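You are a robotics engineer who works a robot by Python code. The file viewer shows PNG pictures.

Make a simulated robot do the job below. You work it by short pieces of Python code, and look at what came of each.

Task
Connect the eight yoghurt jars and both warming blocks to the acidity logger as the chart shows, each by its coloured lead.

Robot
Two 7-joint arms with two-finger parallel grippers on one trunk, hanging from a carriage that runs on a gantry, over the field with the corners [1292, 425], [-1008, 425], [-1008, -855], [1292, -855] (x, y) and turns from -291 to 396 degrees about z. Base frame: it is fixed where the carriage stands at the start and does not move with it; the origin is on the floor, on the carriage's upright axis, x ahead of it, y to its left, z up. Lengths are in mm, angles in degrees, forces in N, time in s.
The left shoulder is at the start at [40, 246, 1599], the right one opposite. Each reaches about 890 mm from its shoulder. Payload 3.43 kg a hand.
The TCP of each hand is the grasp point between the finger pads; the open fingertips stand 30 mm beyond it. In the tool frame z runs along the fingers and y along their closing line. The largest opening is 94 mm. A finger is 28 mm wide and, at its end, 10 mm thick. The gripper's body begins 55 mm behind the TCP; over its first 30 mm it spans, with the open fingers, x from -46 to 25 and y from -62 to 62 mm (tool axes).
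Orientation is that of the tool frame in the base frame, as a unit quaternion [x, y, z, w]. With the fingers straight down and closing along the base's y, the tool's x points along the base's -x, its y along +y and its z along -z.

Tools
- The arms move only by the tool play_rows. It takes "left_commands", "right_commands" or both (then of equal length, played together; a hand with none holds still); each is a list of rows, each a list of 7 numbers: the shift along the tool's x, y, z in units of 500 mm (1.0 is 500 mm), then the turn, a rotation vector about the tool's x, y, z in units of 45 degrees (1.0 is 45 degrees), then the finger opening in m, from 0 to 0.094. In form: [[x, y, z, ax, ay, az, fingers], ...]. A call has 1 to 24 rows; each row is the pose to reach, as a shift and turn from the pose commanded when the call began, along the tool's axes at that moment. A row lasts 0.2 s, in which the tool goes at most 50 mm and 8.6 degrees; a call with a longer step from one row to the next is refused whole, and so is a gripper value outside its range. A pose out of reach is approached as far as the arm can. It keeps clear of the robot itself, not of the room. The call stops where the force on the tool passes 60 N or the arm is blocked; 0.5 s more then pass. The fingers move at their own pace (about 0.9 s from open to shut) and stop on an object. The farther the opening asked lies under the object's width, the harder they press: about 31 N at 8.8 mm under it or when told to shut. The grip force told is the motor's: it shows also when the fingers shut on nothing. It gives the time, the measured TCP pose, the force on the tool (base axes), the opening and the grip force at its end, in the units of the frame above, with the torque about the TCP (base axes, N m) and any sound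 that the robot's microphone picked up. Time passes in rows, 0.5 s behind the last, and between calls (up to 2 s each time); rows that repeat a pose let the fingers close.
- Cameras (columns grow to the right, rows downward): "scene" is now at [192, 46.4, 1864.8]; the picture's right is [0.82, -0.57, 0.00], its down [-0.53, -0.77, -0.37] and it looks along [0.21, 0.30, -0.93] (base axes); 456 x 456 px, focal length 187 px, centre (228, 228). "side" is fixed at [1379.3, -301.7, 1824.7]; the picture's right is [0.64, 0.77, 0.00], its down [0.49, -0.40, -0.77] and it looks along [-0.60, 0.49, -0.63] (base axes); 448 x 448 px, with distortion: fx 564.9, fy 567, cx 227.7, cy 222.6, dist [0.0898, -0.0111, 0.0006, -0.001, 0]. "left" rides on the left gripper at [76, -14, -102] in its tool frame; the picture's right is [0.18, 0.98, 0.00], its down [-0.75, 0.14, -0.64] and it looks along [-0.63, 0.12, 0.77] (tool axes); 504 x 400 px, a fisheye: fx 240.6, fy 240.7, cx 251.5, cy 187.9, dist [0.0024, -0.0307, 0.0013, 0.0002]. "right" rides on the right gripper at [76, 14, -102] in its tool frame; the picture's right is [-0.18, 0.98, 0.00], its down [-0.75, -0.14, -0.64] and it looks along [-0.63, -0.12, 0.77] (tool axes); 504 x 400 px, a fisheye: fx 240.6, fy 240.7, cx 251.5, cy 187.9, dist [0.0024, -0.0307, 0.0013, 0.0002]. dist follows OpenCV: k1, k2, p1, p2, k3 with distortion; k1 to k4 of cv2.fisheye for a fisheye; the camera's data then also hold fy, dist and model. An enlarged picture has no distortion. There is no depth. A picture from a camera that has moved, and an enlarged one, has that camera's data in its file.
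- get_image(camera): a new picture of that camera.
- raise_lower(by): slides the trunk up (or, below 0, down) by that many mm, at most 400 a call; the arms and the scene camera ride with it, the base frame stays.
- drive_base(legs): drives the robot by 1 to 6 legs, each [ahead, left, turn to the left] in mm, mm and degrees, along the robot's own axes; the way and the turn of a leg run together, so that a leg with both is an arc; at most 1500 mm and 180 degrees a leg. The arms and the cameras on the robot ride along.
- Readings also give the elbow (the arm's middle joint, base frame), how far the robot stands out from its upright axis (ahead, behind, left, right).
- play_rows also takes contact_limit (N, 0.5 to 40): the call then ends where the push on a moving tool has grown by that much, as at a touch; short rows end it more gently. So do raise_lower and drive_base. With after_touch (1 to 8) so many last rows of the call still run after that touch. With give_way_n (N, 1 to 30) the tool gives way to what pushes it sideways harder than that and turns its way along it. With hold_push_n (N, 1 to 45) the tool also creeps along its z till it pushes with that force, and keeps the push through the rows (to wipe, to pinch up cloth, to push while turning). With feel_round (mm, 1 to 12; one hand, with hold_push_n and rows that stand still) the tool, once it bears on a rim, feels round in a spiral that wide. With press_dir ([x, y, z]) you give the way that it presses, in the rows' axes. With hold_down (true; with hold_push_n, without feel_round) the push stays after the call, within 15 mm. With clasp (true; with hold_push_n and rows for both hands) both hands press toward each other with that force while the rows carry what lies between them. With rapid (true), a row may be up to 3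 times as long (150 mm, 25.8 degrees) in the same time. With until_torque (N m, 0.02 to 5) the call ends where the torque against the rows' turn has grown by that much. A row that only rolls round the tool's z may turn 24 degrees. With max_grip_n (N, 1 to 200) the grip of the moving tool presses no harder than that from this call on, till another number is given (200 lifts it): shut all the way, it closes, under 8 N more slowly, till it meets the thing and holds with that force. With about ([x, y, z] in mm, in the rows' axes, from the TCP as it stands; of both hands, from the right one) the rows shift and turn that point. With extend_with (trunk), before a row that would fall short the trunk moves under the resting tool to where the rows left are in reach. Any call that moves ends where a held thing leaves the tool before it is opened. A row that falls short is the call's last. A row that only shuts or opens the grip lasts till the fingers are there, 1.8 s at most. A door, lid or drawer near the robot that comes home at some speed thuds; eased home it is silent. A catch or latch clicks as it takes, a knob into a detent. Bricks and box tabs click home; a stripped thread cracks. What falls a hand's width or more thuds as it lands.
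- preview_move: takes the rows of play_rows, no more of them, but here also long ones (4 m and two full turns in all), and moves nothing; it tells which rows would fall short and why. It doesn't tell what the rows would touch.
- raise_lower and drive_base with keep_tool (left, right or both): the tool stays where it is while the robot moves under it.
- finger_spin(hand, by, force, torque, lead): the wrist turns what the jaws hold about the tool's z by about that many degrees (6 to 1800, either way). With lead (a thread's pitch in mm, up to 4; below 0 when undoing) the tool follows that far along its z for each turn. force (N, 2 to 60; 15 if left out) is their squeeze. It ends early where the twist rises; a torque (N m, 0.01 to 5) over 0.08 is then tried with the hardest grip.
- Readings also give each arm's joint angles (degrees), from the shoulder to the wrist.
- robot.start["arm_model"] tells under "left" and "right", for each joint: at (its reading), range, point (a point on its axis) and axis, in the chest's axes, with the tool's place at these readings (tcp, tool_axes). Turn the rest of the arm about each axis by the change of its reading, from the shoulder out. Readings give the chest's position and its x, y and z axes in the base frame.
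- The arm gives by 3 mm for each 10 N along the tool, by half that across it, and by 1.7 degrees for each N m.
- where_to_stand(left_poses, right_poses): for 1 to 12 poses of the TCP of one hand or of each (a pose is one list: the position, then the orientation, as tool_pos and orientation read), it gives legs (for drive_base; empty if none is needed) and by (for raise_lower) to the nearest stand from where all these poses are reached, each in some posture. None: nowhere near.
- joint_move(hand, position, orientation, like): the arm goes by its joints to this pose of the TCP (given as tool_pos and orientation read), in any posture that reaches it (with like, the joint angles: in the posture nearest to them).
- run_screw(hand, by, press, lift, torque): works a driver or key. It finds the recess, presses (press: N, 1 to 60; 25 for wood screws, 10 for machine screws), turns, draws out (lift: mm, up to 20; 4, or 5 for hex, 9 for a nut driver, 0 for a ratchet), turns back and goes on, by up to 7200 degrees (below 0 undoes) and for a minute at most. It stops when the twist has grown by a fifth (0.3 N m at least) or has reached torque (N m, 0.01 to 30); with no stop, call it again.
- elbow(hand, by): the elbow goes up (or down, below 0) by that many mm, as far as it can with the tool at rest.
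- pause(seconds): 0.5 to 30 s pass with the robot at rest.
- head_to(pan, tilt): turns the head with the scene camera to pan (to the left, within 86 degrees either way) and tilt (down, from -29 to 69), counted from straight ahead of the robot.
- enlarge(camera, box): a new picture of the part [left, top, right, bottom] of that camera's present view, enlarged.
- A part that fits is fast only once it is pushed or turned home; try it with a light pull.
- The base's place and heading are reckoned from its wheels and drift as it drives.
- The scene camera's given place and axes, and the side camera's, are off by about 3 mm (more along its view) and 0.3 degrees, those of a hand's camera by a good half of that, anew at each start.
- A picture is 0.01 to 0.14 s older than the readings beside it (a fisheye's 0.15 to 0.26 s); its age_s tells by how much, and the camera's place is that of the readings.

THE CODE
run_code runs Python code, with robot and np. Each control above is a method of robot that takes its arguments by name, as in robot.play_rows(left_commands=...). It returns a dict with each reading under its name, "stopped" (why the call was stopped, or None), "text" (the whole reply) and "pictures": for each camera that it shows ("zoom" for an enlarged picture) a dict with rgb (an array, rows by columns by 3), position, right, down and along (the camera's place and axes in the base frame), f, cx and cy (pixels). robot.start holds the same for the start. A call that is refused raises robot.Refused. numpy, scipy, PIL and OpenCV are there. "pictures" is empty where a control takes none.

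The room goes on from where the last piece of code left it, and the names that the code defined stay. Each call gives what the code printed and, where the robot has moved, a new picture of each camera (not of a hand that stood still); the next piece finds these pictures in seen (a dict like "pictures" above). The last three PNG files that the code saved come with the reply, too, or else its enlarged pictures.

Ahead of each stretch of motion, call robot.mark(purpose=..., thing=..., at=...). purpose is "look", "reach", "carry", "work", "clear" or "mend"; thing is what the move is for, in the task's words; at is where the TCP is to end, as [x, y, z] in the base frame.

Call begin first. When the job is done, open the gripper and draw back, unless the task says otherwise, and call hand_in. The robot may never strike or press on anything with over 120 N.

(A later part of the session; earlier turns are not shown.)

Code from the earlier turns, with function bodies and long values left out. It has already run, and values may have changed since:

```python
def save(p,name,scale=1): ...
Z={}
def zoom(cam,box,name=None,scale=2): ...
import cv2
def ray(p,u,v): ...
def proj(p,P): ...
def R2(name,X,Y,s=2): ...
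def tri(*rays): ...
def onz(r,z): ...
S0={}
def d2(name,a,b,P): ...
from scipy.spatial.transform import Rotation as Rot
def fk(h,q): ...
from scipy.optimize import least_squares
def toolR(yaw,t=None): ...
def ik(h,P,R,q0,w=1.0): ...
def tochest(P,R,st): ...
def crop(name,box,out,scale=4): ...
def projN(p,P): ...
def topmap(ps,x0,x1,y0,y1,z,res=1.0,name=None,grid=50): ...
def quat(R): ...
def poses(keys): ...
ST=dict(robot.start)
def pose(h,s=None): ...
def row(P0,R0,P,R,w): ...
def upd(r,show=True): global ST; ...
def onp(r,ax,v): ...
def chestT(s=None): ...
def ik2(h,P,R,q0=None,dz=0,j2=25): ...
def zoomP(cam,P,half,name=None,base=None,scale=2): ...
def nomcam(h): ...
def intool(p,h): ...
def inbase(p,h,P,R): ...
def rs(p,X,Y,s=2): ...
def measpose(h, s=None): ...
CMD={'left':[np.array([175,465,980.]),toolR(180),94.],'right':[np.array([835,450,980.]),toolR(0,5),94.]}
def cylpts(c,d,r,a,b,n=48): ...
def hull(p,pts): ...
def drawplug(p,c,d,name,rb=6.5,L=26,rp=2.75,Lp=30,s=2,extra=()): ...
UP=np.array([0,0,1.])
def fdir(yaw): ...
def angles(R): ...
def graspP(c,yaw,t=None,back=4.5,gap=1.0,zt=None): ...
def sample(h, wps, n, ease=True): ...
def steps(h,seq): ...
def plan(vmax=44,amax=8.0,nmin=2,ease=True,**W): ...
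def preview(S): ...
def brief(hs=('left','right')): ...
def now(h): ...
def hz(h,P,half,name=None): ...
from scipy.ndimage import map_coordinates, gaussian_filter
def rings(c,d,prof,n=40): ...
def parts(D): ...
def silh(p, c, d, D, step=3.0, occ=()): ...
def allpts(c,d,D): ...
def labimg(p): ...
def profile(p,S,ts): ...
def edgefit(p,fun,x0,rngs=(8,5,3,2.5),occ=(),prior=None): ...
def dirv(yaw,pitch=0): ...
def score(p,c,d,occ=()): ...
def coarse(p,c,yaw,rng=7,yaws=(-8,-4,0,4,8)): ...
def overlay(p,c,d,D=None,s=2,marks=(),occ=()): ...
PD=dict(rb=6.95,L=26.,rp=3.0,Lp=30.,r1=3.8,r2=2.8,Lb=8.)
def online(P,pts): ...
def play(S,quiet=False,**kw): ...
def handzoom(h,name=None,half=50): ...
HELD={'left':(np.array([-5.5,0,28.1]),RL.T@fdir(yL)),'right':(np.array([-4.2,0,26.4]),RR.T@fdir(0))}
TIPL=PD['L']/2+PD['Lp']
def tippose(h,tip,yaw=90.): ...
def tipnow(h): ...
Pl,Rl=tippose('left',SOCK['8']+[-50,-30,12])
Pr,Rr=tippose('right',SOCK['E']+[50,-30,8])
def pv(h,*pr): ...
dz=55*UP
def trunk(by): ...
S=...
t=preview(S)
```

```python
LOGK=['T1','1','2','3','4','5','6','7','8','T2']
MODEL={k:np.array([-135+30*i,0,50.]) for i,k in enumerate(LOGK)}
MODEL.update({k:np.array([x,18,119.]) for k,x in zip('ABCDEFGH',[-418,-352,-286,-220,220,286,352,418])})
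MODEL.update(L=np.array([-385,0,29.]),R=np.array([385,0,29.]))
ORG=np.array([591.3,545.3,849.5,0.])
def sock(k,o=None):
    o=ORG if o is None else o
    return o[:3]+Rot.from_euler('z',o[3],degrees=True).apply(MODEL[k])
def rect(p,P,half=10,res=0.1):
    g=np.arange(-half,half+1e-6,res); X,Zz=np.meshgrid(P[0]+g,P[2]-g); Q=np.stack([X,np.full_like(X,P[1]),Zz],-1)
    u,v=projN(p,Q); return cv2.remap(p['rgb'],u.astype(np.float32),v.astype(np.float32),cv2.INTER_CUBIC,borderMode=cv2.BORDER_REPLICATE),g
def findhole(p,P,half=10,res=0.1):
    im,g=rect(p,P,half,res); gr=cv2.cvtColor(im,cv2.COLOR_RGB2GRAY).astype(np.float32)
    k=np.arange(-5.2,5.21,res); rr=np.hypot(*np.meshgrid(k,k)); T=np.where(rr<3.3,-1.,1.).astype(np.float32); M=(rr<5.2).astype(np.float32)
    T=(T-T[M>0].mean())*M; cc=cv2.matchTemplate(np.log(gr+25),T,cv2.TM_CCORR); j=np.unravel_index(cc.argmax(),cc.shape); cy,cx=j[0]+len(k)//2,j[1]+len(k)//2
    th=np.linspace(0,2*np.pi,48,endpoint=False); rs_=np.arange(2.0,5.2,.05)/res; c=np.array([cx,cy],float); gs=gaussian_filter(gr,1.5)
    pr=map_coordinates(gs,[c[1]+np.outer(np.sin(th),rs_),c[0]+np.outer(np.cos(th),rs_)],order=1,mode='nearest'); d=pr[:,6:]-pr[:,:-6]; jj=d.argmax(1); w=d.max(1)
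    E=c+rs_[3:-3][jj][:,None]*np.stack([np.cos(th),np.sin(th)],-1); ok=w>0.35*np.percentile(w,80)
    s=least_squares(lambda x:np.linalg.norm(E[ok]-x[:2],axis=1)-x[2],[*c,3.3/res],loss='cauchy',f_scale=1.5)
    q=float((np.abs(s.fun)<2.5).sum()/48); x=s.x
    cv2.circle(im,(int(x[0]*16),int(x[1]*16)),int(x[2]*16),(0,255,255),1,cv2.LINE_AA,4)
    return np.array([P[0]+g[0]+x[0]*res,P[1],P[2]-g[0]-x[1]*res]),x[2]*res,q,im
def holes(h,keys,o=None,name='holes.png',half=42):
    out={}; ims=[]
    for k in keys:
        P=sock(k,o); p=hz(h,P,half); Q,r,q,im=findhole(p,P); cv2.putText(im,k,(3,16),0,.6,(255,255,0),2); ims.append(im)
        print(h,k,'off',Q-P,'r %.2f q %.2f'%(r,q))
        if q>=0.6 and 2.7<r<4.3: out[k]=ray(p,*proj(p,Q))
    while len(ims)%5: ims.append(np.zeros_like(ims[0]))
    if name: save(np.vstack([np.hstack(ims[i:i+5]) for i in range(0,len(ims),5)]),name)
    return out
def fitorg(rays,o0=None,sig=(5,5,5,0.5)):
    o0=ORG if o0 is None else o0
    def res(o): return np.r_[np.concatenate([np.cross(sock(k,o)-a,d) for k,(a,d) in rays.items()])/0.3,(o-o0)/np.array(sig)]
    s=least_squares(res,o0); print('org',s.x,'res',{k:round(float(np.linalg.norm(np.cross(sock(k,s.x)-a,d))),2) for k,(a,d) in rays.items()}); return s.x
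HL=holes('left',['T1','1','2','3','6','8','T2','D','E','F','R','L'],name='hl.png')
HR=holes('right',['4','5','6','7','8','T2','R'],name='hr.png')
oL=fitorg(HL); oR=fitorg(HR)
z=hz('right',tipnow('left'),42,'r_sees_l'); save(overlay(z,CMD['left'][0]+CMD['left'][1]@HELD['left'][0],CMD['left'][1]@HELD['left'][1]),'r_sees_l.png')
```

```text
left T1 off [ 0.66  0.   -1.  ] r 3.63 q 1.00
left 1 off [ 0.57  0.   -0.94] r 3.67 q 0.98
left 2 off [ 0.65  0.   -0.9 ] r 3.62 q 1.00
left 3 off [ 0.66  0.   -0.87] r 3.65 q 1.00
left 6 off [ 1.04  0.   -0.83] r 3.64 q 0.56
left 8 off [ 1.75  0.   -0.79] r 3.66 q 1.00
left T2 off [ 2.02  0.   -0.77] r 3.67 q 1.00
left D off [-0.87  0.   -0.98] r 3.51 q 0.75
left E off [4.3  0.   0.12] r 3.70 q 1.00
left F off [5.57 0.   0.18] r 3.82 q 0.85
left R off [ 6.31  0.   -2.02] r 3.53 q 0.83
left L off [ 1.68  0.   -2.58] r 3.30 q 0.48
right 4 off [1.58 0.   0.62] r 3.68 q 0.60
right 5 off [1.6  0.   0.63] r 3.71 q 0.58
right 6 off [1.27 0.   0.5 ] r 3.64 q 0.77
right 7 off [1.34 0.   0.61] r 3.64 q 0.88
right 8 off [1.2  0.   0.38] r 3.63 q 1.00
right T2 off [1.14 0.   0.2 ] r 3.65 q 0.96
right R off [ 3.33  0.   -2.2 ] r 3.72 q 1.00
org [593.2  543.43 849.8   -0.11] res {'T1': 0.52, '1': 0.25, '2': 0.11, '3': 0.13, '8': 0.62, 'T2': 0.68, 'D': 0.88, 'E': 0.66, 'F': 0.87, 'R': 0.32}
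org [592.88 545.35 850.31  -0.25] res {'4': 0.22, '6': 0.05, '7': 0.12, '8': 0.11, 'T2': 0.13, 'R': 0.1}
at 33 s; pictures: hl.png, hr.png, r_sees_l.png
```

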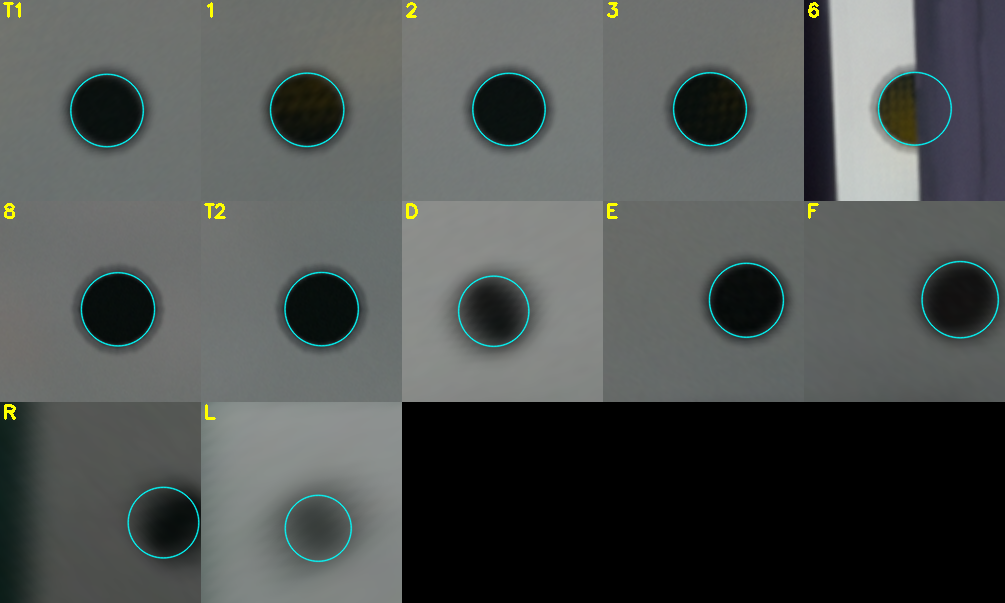

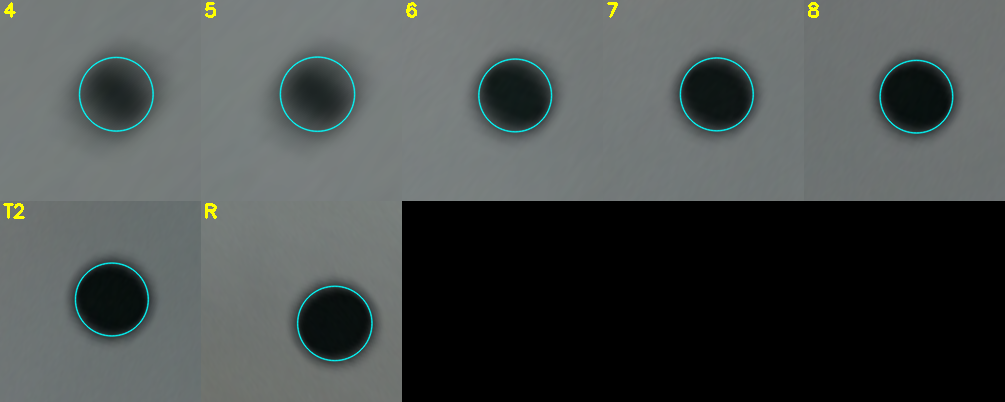

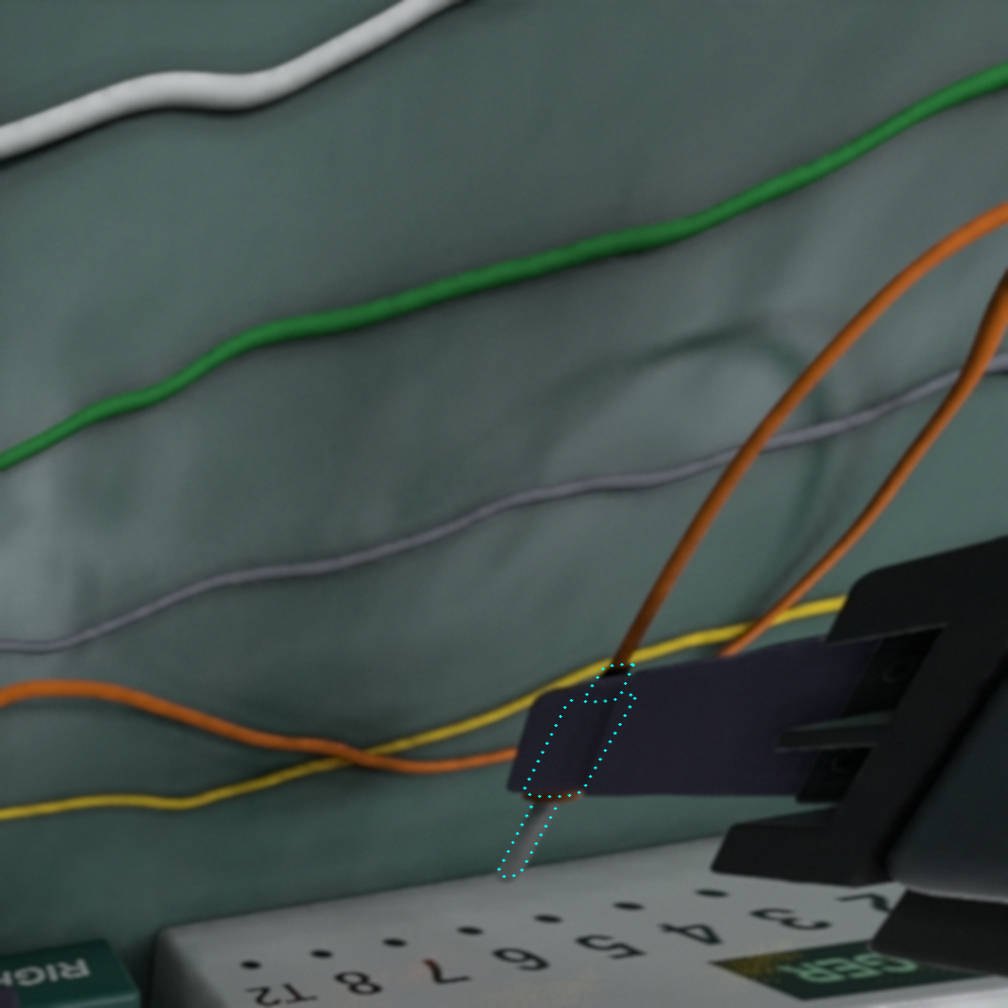

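```python
def farrays(names,guess):
    out={}
    for nm,keys in names.items():
        p=Z[nm]
        for k in keys:
            Q,r,q,im=findhole(p,guess[k])
            if q>0.4: out[k]=ray(p,*proj(p,Q))
            else: print('weak',nm,k,r,q)
    return out
G0=dict(S0); G0['D']=S0['C']+[65.8,0,0]
VS=farrays({'s_log':LOGK,'s_lb':'ABCDL','s_rb':'EFGHR'},G0)
VC=farrays({'c_log':LOGK,'c_lb':'ABCL','c_rb':'EFGHR'},G0)
VIEWS=[(VS,(10,0.6)),(VC,(10,0.6)),(HL,(2,0.25)),(HR,(2,0.25))]
def layout(m):
    M={k:np.array([-135+30*i,0,50.]) for i,k in enumerate(LOGK)}
    for i in range(4):
        M['EFGH'[i]]=np.array([m[0]+m[1]*i,m[2],m[3]]); M['DCBA'[i]]=np.array([-m[0]-m[1]*i,m[2],m[3]])
    M['L']=np.array([-m[4],m[5],m[6]]); M['R']=np.array([m[4],m[5],m[6]]); return M
def bres(x,show=False):
    M=layout(x[:7]); o=x[7:11]; out=[]; Rz=Rot.from_euler('z',o[3],degrees=True)
    for i,(V,(sp,sr)) in enumerate(VIEWS):
        e=x[11+6*i:17+6*i]; Re=Rot.from_rotvec(np.radians(e[3:])); rr={}
        for k,(a,d) in V.items():
            v=o[:3]+Rz.apply(M[k])-a-e[:3]; r=np.cross(v,Re.apply(d)); rr[k]=round(float(np.linalg.norm(r)),2); out.append(r/0.15)
        out.append(np.r_[e[:3]/sp,e[3:]/sr])
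        if show: print(i,e,rr)
    return np.concatenate(out)
s=least_squares(bres,np.r_[220,66,18,119,385,0,29,ORG,np.zeros(24)],loss='soft_l1'); print(s.x[:11]); bres(s.x,True);
```

```text
[221.02  65.95  17.78 118.98 385.94   0.27  27.78 592.29 544.48 849.75  -0.14]
0 [-2.59 -4.08 -3.96  0.17 -0.08 -0.22] {'T1': 0.03, '1': 0.02, '2': 0.04, '3': 0.01, '4': 0.05, '5': 0.04, '6': 0.02, '7': 0.05, '8': 0.03, 'T2': 0.02, 'A': 0.04, 'B': 0.04, 'C': 0.03, 'D': 0.01, 'L': 0.12, 'E': 0.12, 'F': 0.05, 'G': 0.02, 'H': 0.13, 'R': 0.04}
1 [ 1.01 -1.98 -4.73  0.26  0.39 -0.21] {'T1': 0.09, '1': 0.13, '2': 0.08, '3': 0.06, '4': 0.04, '5': 0.04, '6': 0.09, '7': 0.12, '8': 0.04, 'T2': 0.08, 'A': 0.04, 'B': 0.11, 'C': 0.03, 'L': 0.03, 'E': 0.04, 'F': 0.17, 'G': 0.06, 'H': 0.18, 'R': 0.09}
2 [ 0.24  0.96  0.79 -0.23  0.18  0.08] {'T1': 0.07, '1': 0.05, '2': 0.02, '3': 0.09, '8': 0.04, 'T2': 0.03, 'D': 0.1, 'E': 0.11, 'F': 0.15, 'R': 0.21}
3 [-0.18 -0.67 -0.43 -0.    0.02  0.06] {'4': 0.13, '6': 0.04, '7': 0.11, '8': 0.06, 'T2': 0.05, 'R': 0.05}
at 33 s; pictures: none, as the robot has not moved
```

```python
MODEL=layout([221,66,18,119,386,0,28]); ORG=np.array([592.3,544.5,849.75,-0.14])
def locate(h,rays,k,sp=2.0,sr=0.3,show=True):
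    C=next(iter(rays.values()))[0]
    def tf(P,e): return C+Rot.from_rotvec(np.radians(e[3:])).apply(P-C)+e[:3]
    def res(e): return np.r_[np.concatenate([np.cross(tf(sock(j),e)-a,d)/(0.08+0.0004*np.linalg.norm(sock(j)-a)) for j,(a,d) in rays.items()]),e[:3]/sp,e[3:]/sr]
    s=least_squares(res,np.zeros(6),loss='soft_l1'); T=tf(sock(k),s.x)
    cov=np.linalg.inv(s.jac.T@s.jac); J=np.column_stack([(tf(sock(k),s.x+1e-3*np.eye(6)[i])-T)/1e-3 for i in range(6)])
    if show: print(h,k,'at',T,'shift',T-sock(k),'sd',np.sqrt(np.diag(J@cov@J.T)),'rot',s.x[3:],'res',{j:round(float(np.linalg.norm(np.cross(tf(sock(j),s.x)-a,d))),2) for j,(a,d) in rays.items()})
    return T
T8=locate('left',HL,'8'); TE=locate('right',HR,'E')
Y=np.array([0,1.,0])
P,R=tippose('left',T8-7*Y)
robot.mark(purpose='carry',thing='orange lead',at=P.tolist())
S=plan(nmin=5,left=[(0.7,P+[-4,-8,1],R,0),(1,P,R,0)])
play(S)
HL2=holes('left',['2','3','4','5','6','T2','E','F'],name='hl.png')
T8=locate('left',HL2,'8'); print('tip',tipnow('left'),'err',T8-tipnow('left'))
z=hz('right',tipnow('left'),42,'r_sees_l'); save(overlay(z,CMD['left'][0]+CMD['left'][1]@HELD['left'][0],CMD['left'][1]@HELD['left'][1]),'r_sees_l.png')
```

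```text
left 8 at [697.71 543.72 899.75] shift [ 0.41 -0.52  0.  ] sd [0.11 0.14 0.09] rot [ 0.38 -0.17 -0.07] res {'T1': 0.08, '1': 0.04, '2': 0.02, '3': 0.1, '8': 0.04, 'T2': 0.04, 'D': 0.18, 'E': 0.11, 'F': 0.18, 'R': 0.39}
right E at [813.67 562.75 969.05] shift [0.32 0.79 0.3 ] sd [0.26 0.37 0.2 ] rot [ 0.04 -0.01 -0.03] res {'4': 0.12, '6': 0.05, '7': 0.1, '8': 0.05, 'T2': 0.03, 'R': 0.04}
left: cmd [697.71 483.5  926.09] read-cmd [1.19 0.5  0.71] rot [-0.31  0.17 -0.06] F [1.1, 0.4, 0.2] T [0.02, -0.01, 0.02] w 12.5 g 31.0 q [16, -8, -53, 70, 7, -78, 47]
left 2 off [-2.22  0.   -1.18] r 3.69 q 1.00
left 3 off [-1.99  0.   -0.89] r 3.63 q 1.00
left 4 off [-1.72  0.   -0.61] r 3.65 q 1.00
left 5 off [-1.43  0.   -0.37] r 3.65 q 1.00
left 6 off [-1.49  0.   -0.13] r 3.60 q 0.94
left T2 off [-1.5   0.    0.72] r 3.54 q 0.48
left E off [-2.49  0.    0.68] r 3.60 q 1.00
left F off [-3.29  0.    1.02] r 3.70 q 0.96
left 8 at [695.8  544.71 899.73] shift [-1.5   0.47 -0.02] sd [0.16 0.18 0.11] rot [ 0.01 -0.21  0.33] res {'2': 0.07, '3': 0.04, '4': 0.03, '5': 0.09, '6': 0.05, 'E': 0.01, 'F': 0.01}
tip [697.71 536.72 899.75] err [-1.91  7.99 -0.02]
at 34 s; pictures: scene, left, side, hl.png, r_sees_l.png
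```

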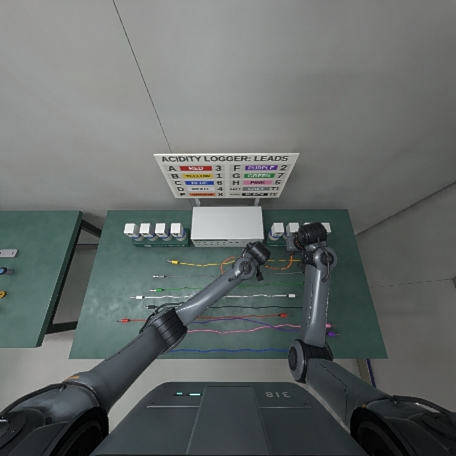

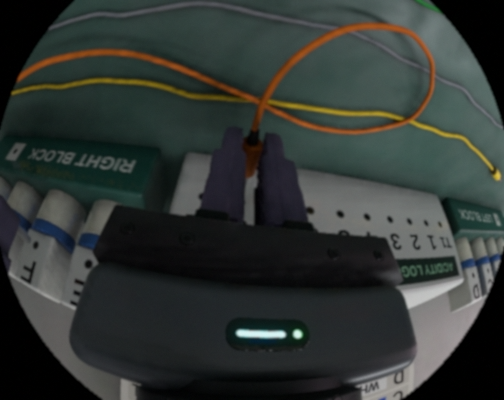

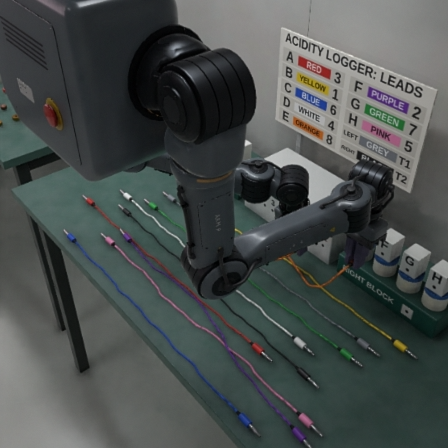

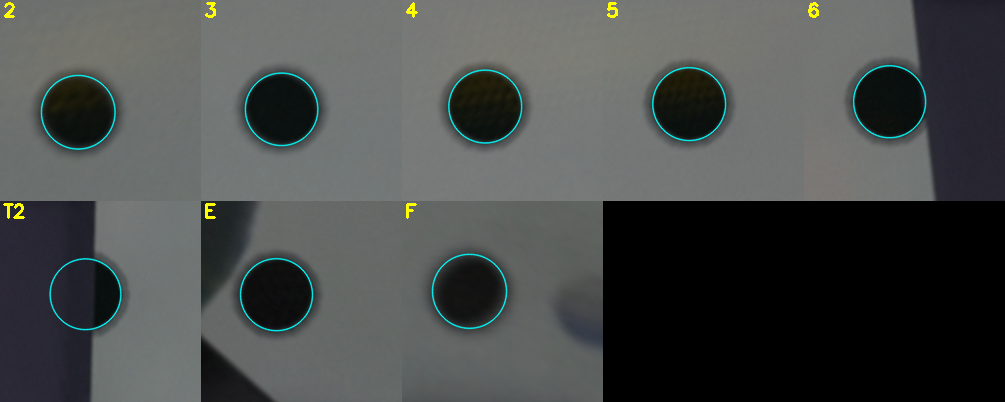

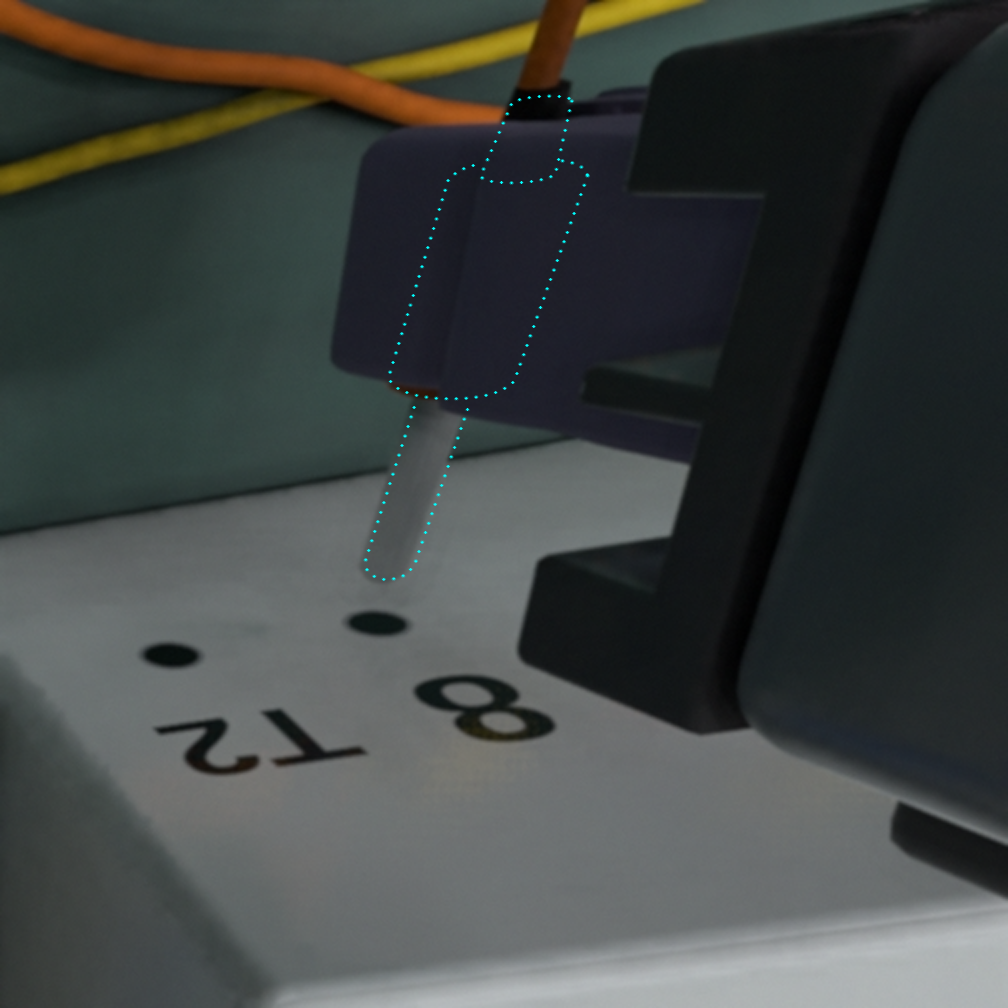

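```python
def tonorm(p,poly): return np.array([[((X+.5)/2-.5-p['cx'])/p['f'],((Y+.5)/2-.5-p['cy'])/p['f']] for X,Y in poly])
OCC={'left':tonorm(Z['l7'],[(486,30),(492,100),(488,160),(484,262),(521,305),(516,540),(505,920),(0,920),(0,30)]),
     'right':tonorm(Z['r7'],[(517,35),(510,120),(512,190),(522,255),(478,305),(481,560),(490,950),(1000,950),(1000,35)])}
def occ(p,h): return [(OCC[h]*p['f']+[p['cx'],p['cy']]).astype(np.float32)]
def fitheld(h,p,c0=None,d0=None,sig=(3,1,0.6,0.7),show=True):
    c0=HELD[h][0] if c0 is None else c0; d0=HELD[h][1] if d0 is None else d0
    q=intool(p,h); t0=np.degrees(np.arctan2(d0[2],-d0[0])); x0=np.r_[c0,t0]
    fun=lambda x:(x[:3],np.array([-np.cos(np.radians(x[3])),0,np.sin(np.radians(x[3]))]),PD)
    x,ql=edgefit(q,fun,x0,rngs=(7,4,3,2.5),occ=occ(q,h),prior=lambda x:np.repeat((x-x0)/np.array(sig),4)*.5)
    c,d,_=fun(x)
    if show: print(h,'held',x,'q %.2f'%ql,'tip',c+TIPL*d,'prior tip',c0+TIPL*d0)
    return c,d,overlay(q,c,d,s=1,occ=occ(q,h))
ims=[]
for h,nm in [('left','l6'),('right','r6'),('left','l7'),('right','r7')]:
    c,d,im=fitheld(h,Z[nm]); ims.append(im)
save(np.vstack([np.hstack(ims[:2]),np.hstack(ims[2:])]),'fit.png')
```

```text
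left held [-5.08 -0.17 27.71 11.7 ] q 0.90 tip [-46.21  -0.17  36.23] prior tip [-46.58   0.    36.83]
right held [-4.47 -0.05 26.79 -0.92] q 0.79 tip [-46.47  -0.05  26.11] prior tip [-46.2   0.   26.4]
left held [-5.94 -0.06 29.05 11.04] q 0.87 tip [-47.16  -0.06  37.09] prior tip [-46.58   0.    36.83]
right held [-4.8  -0.03 27.4  -0.77] q 0.80 tip [-46.8   -0.03  26.84] prior tip [-46.2   0.   26.4]
at 34 s; pictures: fit.png
```

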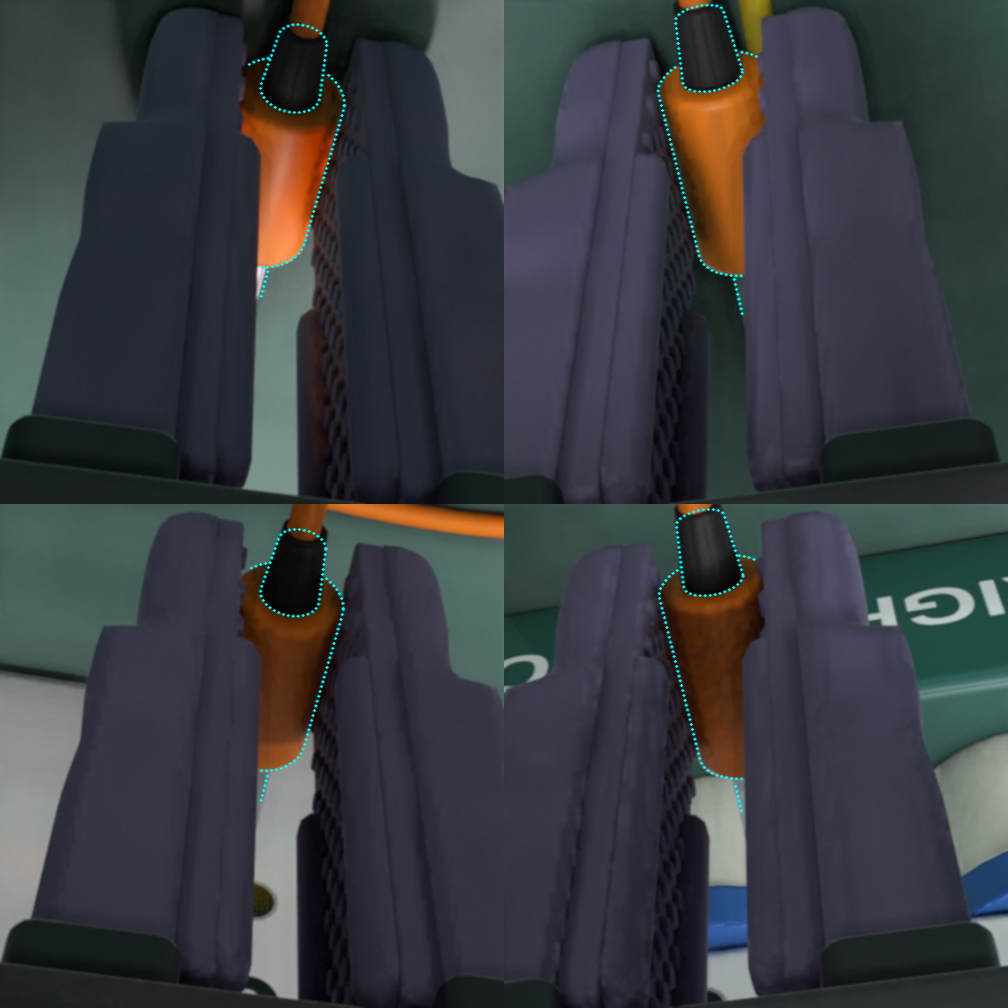

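```python
T=T8+[0.1,0,-0.8]
def insrows(h,T,depths): return {h:[(*tippose(h,T+d*Y),0) for d in depths]}
robot.mark(purpose='work',thing='orange lead into socket 8',at=tippose('left',T+29*Y)[0].tolist())
r=play(insrows('left',T,[-5,-3,-1,1,3,5,8,12,16,20,23,25,27,28.5,30,31]),contact_limit=8)
print('depth',tipnow('left')-T)
z=hz('right',sock('8')-10*Y,42,'r_sees_l')
```

```text
>> stopped in row 7 (left hand): the force on the tool changed by as much as was asked; the commanded pose now lies on the row's line, as far along as the tool got
  cmd reset left 2.3
left: cmd [695.9  493.   925.27] read-cmd [1.5  0.   1.73] rot [-0.31  0.17 -0.06] F [0.4, -2.8, 0.9] T [0.01, 0.01, 0.0] w 12.5 g 31.0 q [17, -8, -52, 68, 7, -78, 46]
depth [0.   1.51 0.  ]
at 36 s; pictures: scene, left, side, r_sees_l.png
```

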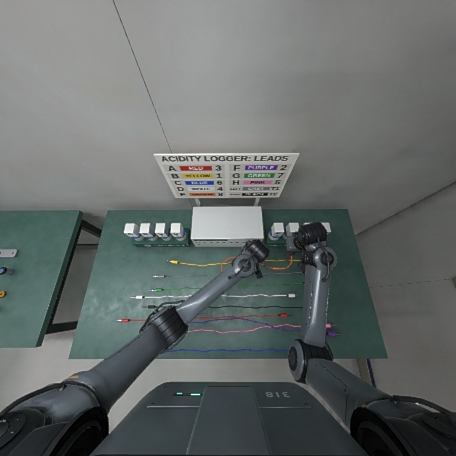

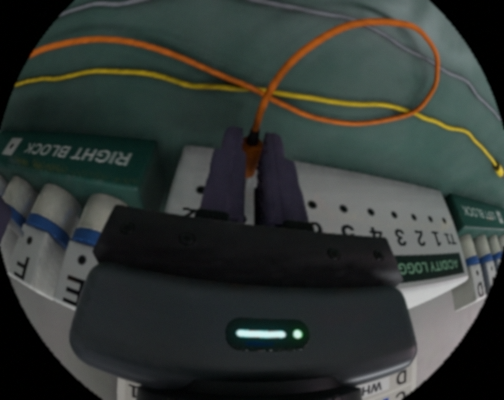

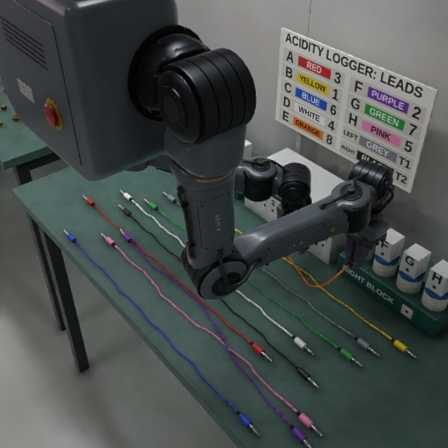

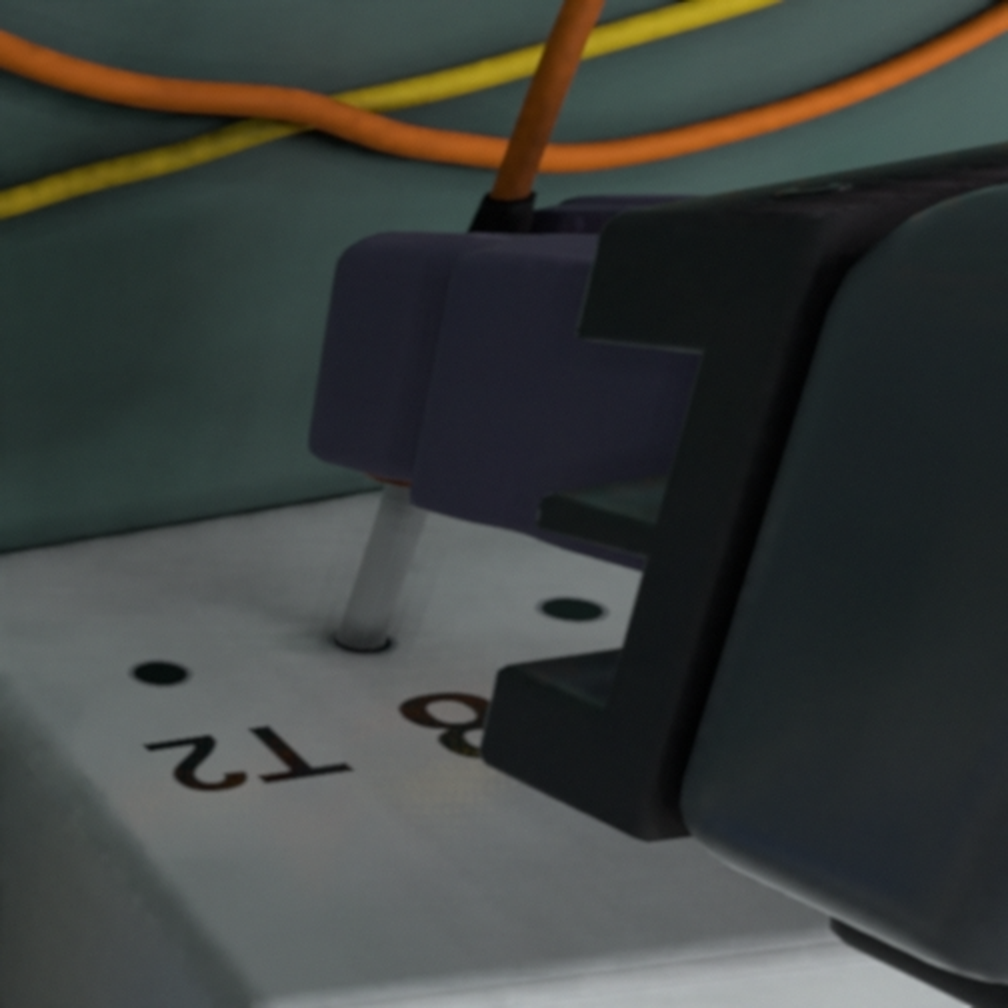

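```python
HL3=holes('left',['2','3','4','5','6','T2','E','F'],name=None)
T8b=locate('left',HL3,'8')
a=handzoom('left'); c,d,im=fitheld('left',a)
print('tip',tipnow('left'),'err',T8b-tipnow('left'))
z=Z['r_sees_l']; 
Q,r,q,_=findhole(z,sock('T2')); Q7,r7,q7,_=findhole(z,sock('7')); print(Q-sock('T2'),Q7-sock('7'))
Pc=sock('8')+(Q-sock('T2')+Q7-sock('7'))/2
im2,g=rect(z,Pc,12,0.03); c0=len(g)//2
cv2.circle(im2,(c0,c0),int(3.65/.03),(0,255,255),1); cv2.circle(im2,(c0,c0),int(3./.03),(255,0,255),1)
save(cv2.convertScaleAbs(im2,alpha=1.8),'mouth.png')
```

```text
left 2 off [-2.02  0.   -1.31] r 3.66 q 1.00
left 3 off [-1.77  0.   -1.13] r 3.62 q 1.00
left 4 off [-1.56  0.   -0.79] r 3.63 q 1.00
left 5 off [-1.32  0.   -0.49] r 3.64 q 1.00
left 6 off [-1.3  0.  -0.3] r 3.64 q 1.00
left T2 off [-1.46  0.    0.51] r 3.57 q 0.73
left E off [-2.56  0.    0.44] r 3.60 q 1.00
left F off [-3.44  0.    0.7 ] r 3.68 q 0.92
left 8 at [695.91 544.87 899.46] shift [-1.39  0.62 -0.29] sd [0.11 0.16 0.1 ] rot [ 0.02 -0.19  0.36] res {'2': 0.04, '3': 0.08, '4': 0.04, '5': 0.05, '6': 0.03, 'T2': 0.08, 'E': 0.01, 'F': 0.05}
left held [-5.75 -0.1  28.84 11.38] q 0.87 tip [-46.93  -0.1   37.13] prior tip [-46.58   0.    36.83]
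tip [695.9  546.22 898.93] err [ 0.01 -1.35  0.53]
[0.45 0.   1.78] [0.89 0.   1.88]
at 36 s; pictures: mouth.png
```

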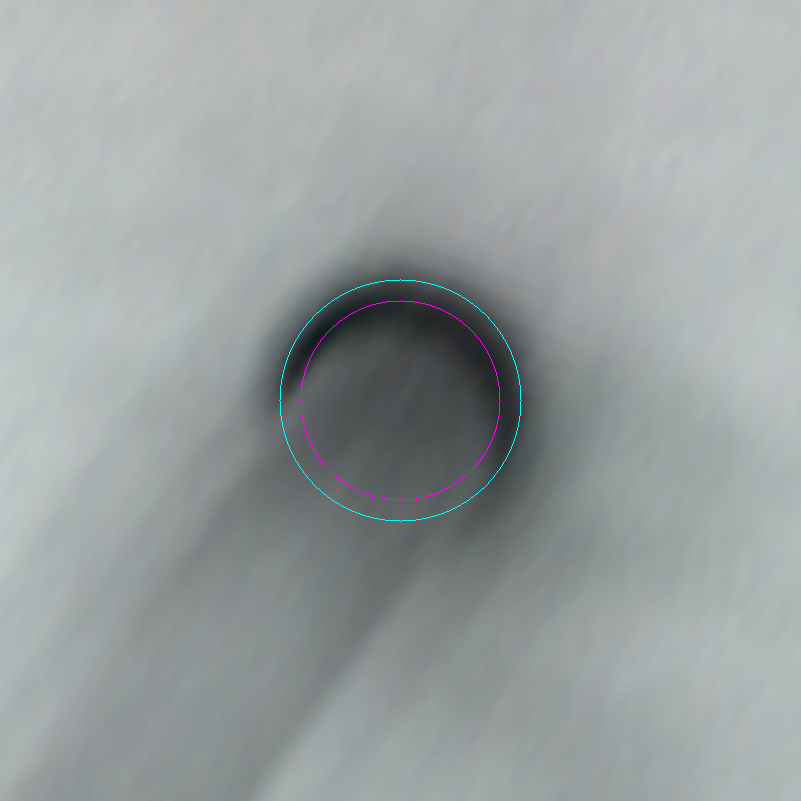

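```python
T=np.array([695.9,544.85,899.6])
r=play(insrows('left',T,[1.3,2.5,4,5.5,7,9,12,16,20,23,25,27,28.5,30,31]),contact_limit=15)
print('depth',tipnow('left')-T)
z=hz('right',sock('8')-10*Y,42,'r_sees_l')
a=handzoom('left'); c,d,im=fitheld('left',a)
```

```text
left: cmd [695.9  522.63 925.94] read-cmd [ 1.6  -3.63  1.76] rot [-0.47  0.35 -0.21] F [-1.4, -9.9, 6.4] T [0.04, 0.07, 0.03] w 12.5 g 31.3 q [21, -10, -49, 63, -2, -77, 52]
depth [ 0. 31.  0.]
left held [-5.69 -0.08 28.41 10.38] q 0.90 tip [-47.01  -0.08  35.97] prior tip [-46.58   0.    36.83]
at 40 s; pictures: scene, left, side, r_sees_l.png
```

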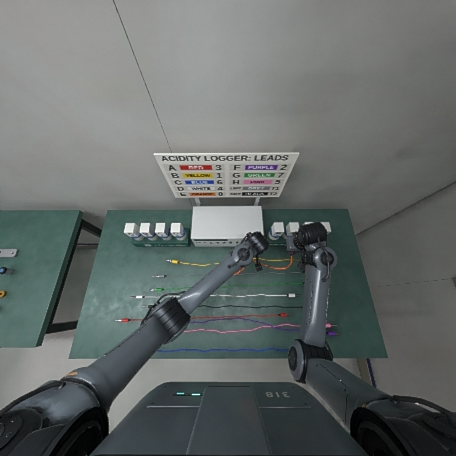

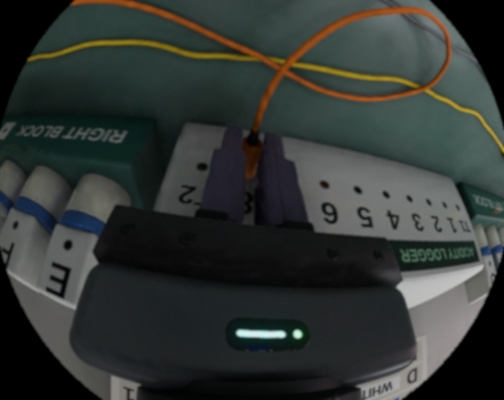

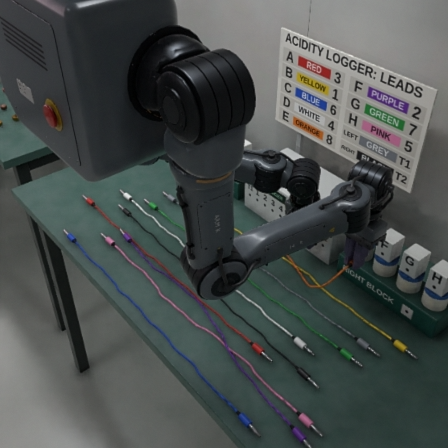

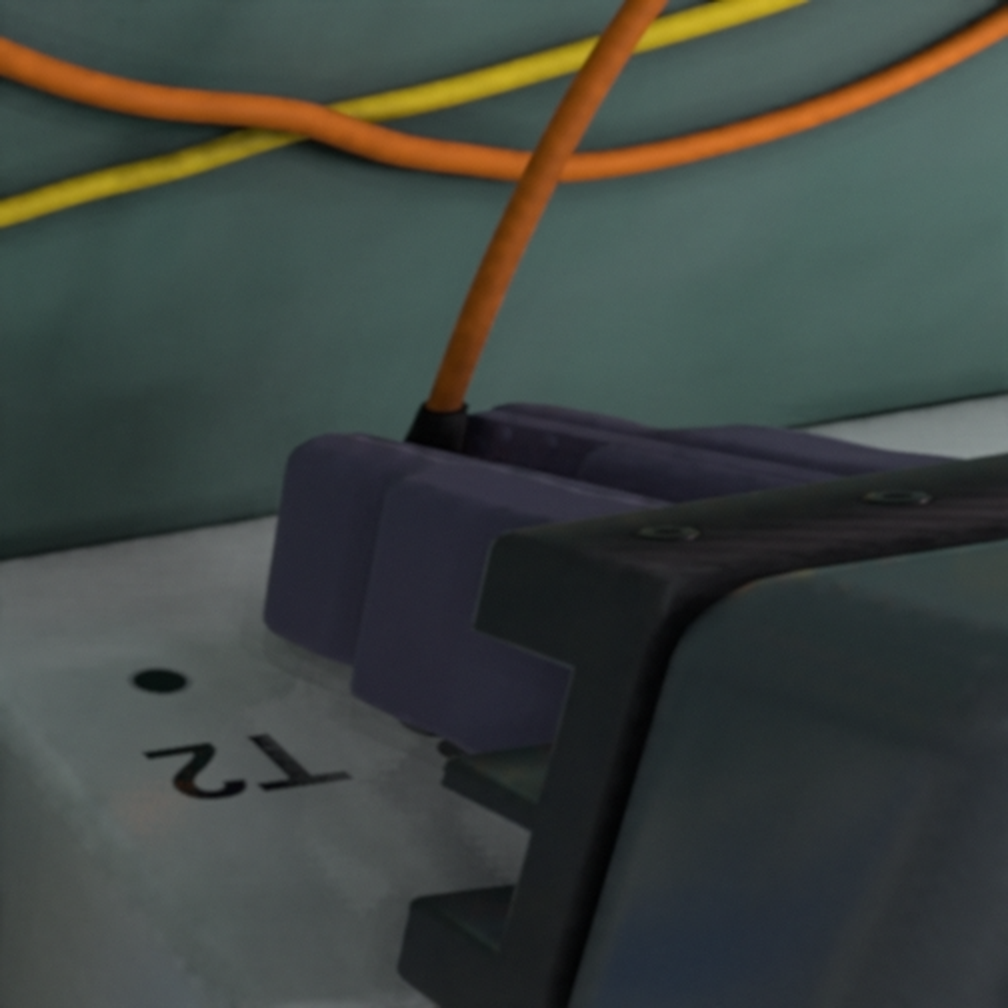

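```python
HL3=holes('left',['2','3','4','5','6','T2','E'],name=None)
T8b=locate('left',HL3,'8')
P,R=CMD['left'][:2]; print('front',P+R@(c+13*d),'gap',T8b-(P+R@(c+13*d)))
```

```text
left 2 off [4.22 0.   1.84] r 3.53 q 1.00
left 3 off [3.55 0.   2.14] r 3.51 q 1.00
left 4 off [2.83 0.   2.41] r 3.51 q 1.00
left 5 off [2.1 0.  2.9] r 3.51 q 1.00
left 6 off [1.14 0.   3.17] r 3.51 q 1.00
left T2 off [-2.19  0.    4.2 ] r 3.49 q 1.00
left E off [-5.68  0.    1.53] r 3.48 q 1.00
left 8 at [695.81 549.05 899.16] shift [-1.49  4.81 -0.59] sd [0.11 0.19 0.12] rot [ 0.2  -0.27  0.38] res {'2': 0.04, '3': 0.05, '4': 0.08, '5': 0.06, '6': 0.04, 'T2': 0.12, 'E': 0.07}
front [695.98 547.1  899.71] gap [-0.17  1.95 -0.55]
at 40 s; pictures: 180_zoom.png, 181_zoom.png, 182_zoom.png
```

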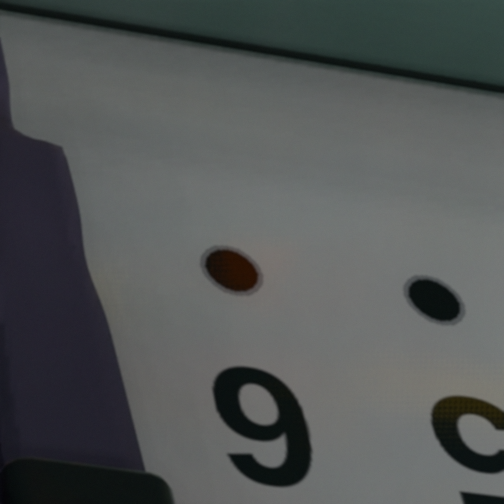

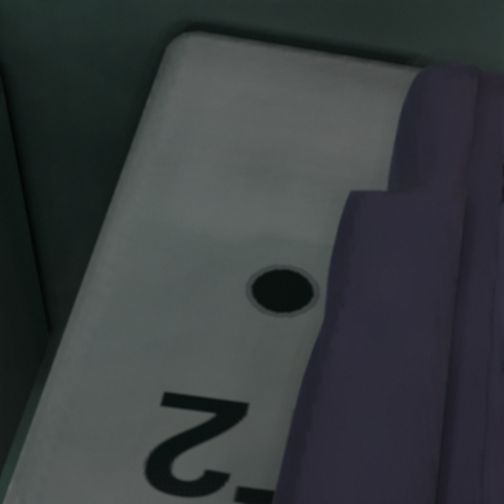

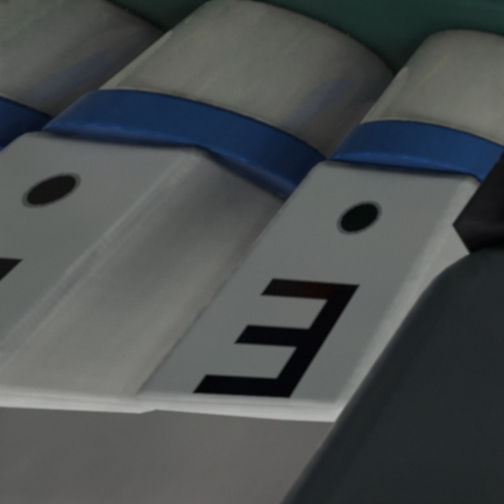

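```python
T=np.array([695.8,544.85,900.0])
r=play(insrows('left',T,[32,33,34,35,36]),contact_limit=12)
print('depth',tipnow('left')-T)
def gapcheck(h,k,keys):
    import io,contextlib
    with contextlib.redirect_stdout(io.StringIO()): H=holes(h,keys,o=ORG+[0,3,0,0],name=None)
    Tk=locate(h,H,k,sp=5); a=handzoom(h); c,d,im=fitheld(h,a); P,R=CMD[h][:2]; print('gap',Tk-(P+R@(c+13*d))); save(im,'held.png'); return Tk
gapcheck('left','8',['2','3','4','5','6','T2','E']);
```

```text
>> heard: snap
left: cmd [695.8  527.63 926.34] read-cmd [ 0.1  -7.23  2.96] rot [-0.64  0.35 -0.21] F [-2.1, -15.0, 8.0] T [-0.02, 0.04, 0.05] w 12.5 g 31.0 q [22, -10, -49, 62, -6, -76, 56]
depth [ 0. 36.  0.]
left 8 at [695.68 551.56 899.5 ] shift [-1.62  7.31 -0.25] sd [0.11 0.22 0.13] rot [ 0.33 -0.4   0.31] res {'2': 0.05, '3': 0.07, '4': 0.05, '5': 0.06, '6': 0.06, 'T2': 0.15, 'E': 0.1}
left held [-5.71 -0.05 28.55 10.66] q 0.89 tip [-46.98  -0.05  36.32] prior tip [-46.58   0.    36.83]
gap [-0.17 -0.59 -0.41]
at 41 s; pictures: scene, side, held.png
```

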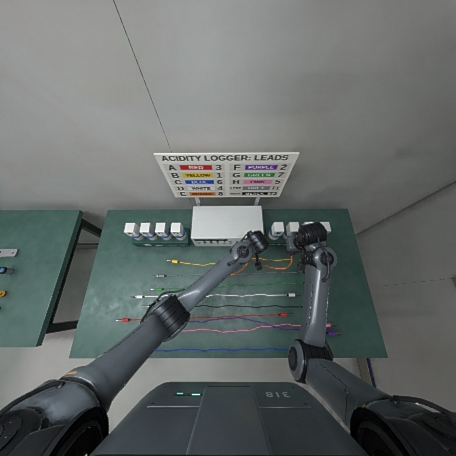

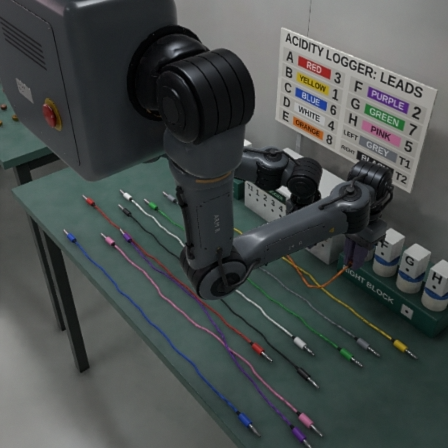

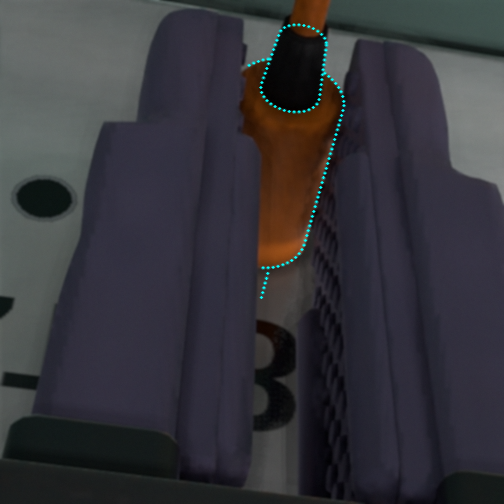

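```python
T=np.array([695.8,544.85,899.8])
robot.mark(purpose='work',thing='orange lead in socket 8, light pull',at=tippose('left',T+28*Y)[0].tolist())
r=play(insrows('left',T,[32,29.5,28]))
gapcheck('left','8',['2','3','4','5','6','T2','E']);
```

```text
left: cmd [695.8  519.63 926.14] read-cmd [0.   0.67 2.96] rot [-0.48  0.34 -0.13] F [0.0, -0.6, 0.1] T [-0.04, -0.04, -0.02] w 12.5 g 31.1 q [21, -9, -50, 63, -6, -76, 56]
left 8 at [695.66 543.62 899.34] shift [-1.64 -0.62 -0.41] sd [0.13 0.2  0.13] rot [ 0.15 -0.28  0.25] res {'4': 0.08, '5': 0.01, '6': 0.03, 'T2': 0.17, 'E': 0.06}
left held [-5.87 -0.03 28.79 10.47] q 0.90 tip [-47.17  -0.03  36.42] prior tip [-46.58   0.    36.83]
gap [-0.16 -0.74 -0.21]
at 42 s; pictures: scene, side, held.png
```

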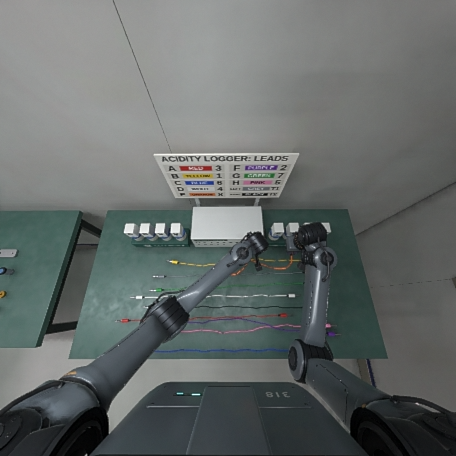

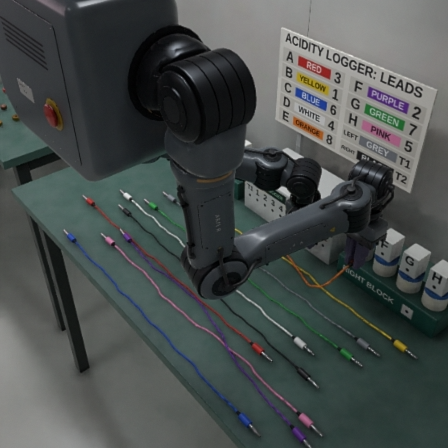

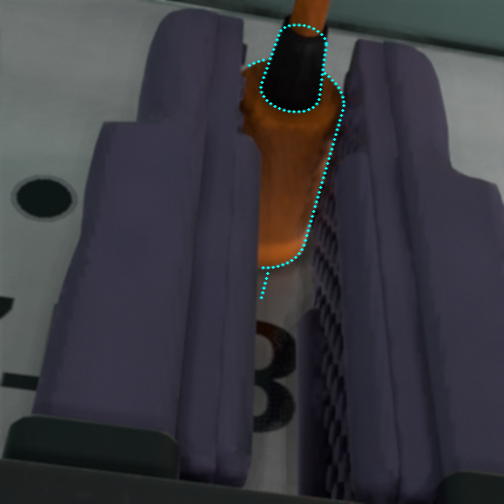

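```python
r=play(insrows('left',T,[26.3,26.3]))
gapcheck('left','8',['2','3','4','5','6','T2','E']);
```

```text
left: cmd [695.8  517.93 926.14] read-cmd [0.   2.27 2.86] rot [-0.39  0.27 -0.22] F [1.2, 5.3, -2.1] T [0.02, -0.01, -0.04] w 12.5 g 31.1 q [21, -9, -50, 63, -6, -76, 56]
left 8 at [695.66 542.01 899.36] shift [-1.64 -2.24 -0.39] sd [0.13 0.18 0.14] rot [ 0.03 -0.2   0.2 ] res {'5': 0.05, '6': 0.1, 'T2': 0.1, 'E': 0.02}
left held [-5.75 -0.06 28.59 10.55] q 0.89 tip [-47.04  -0.06  36.28] prior tip [-46.58   0.    36.83]
gap [-0.2  -0.48 -0.34]
at 42 s; pictures: scene, side, held.png
```

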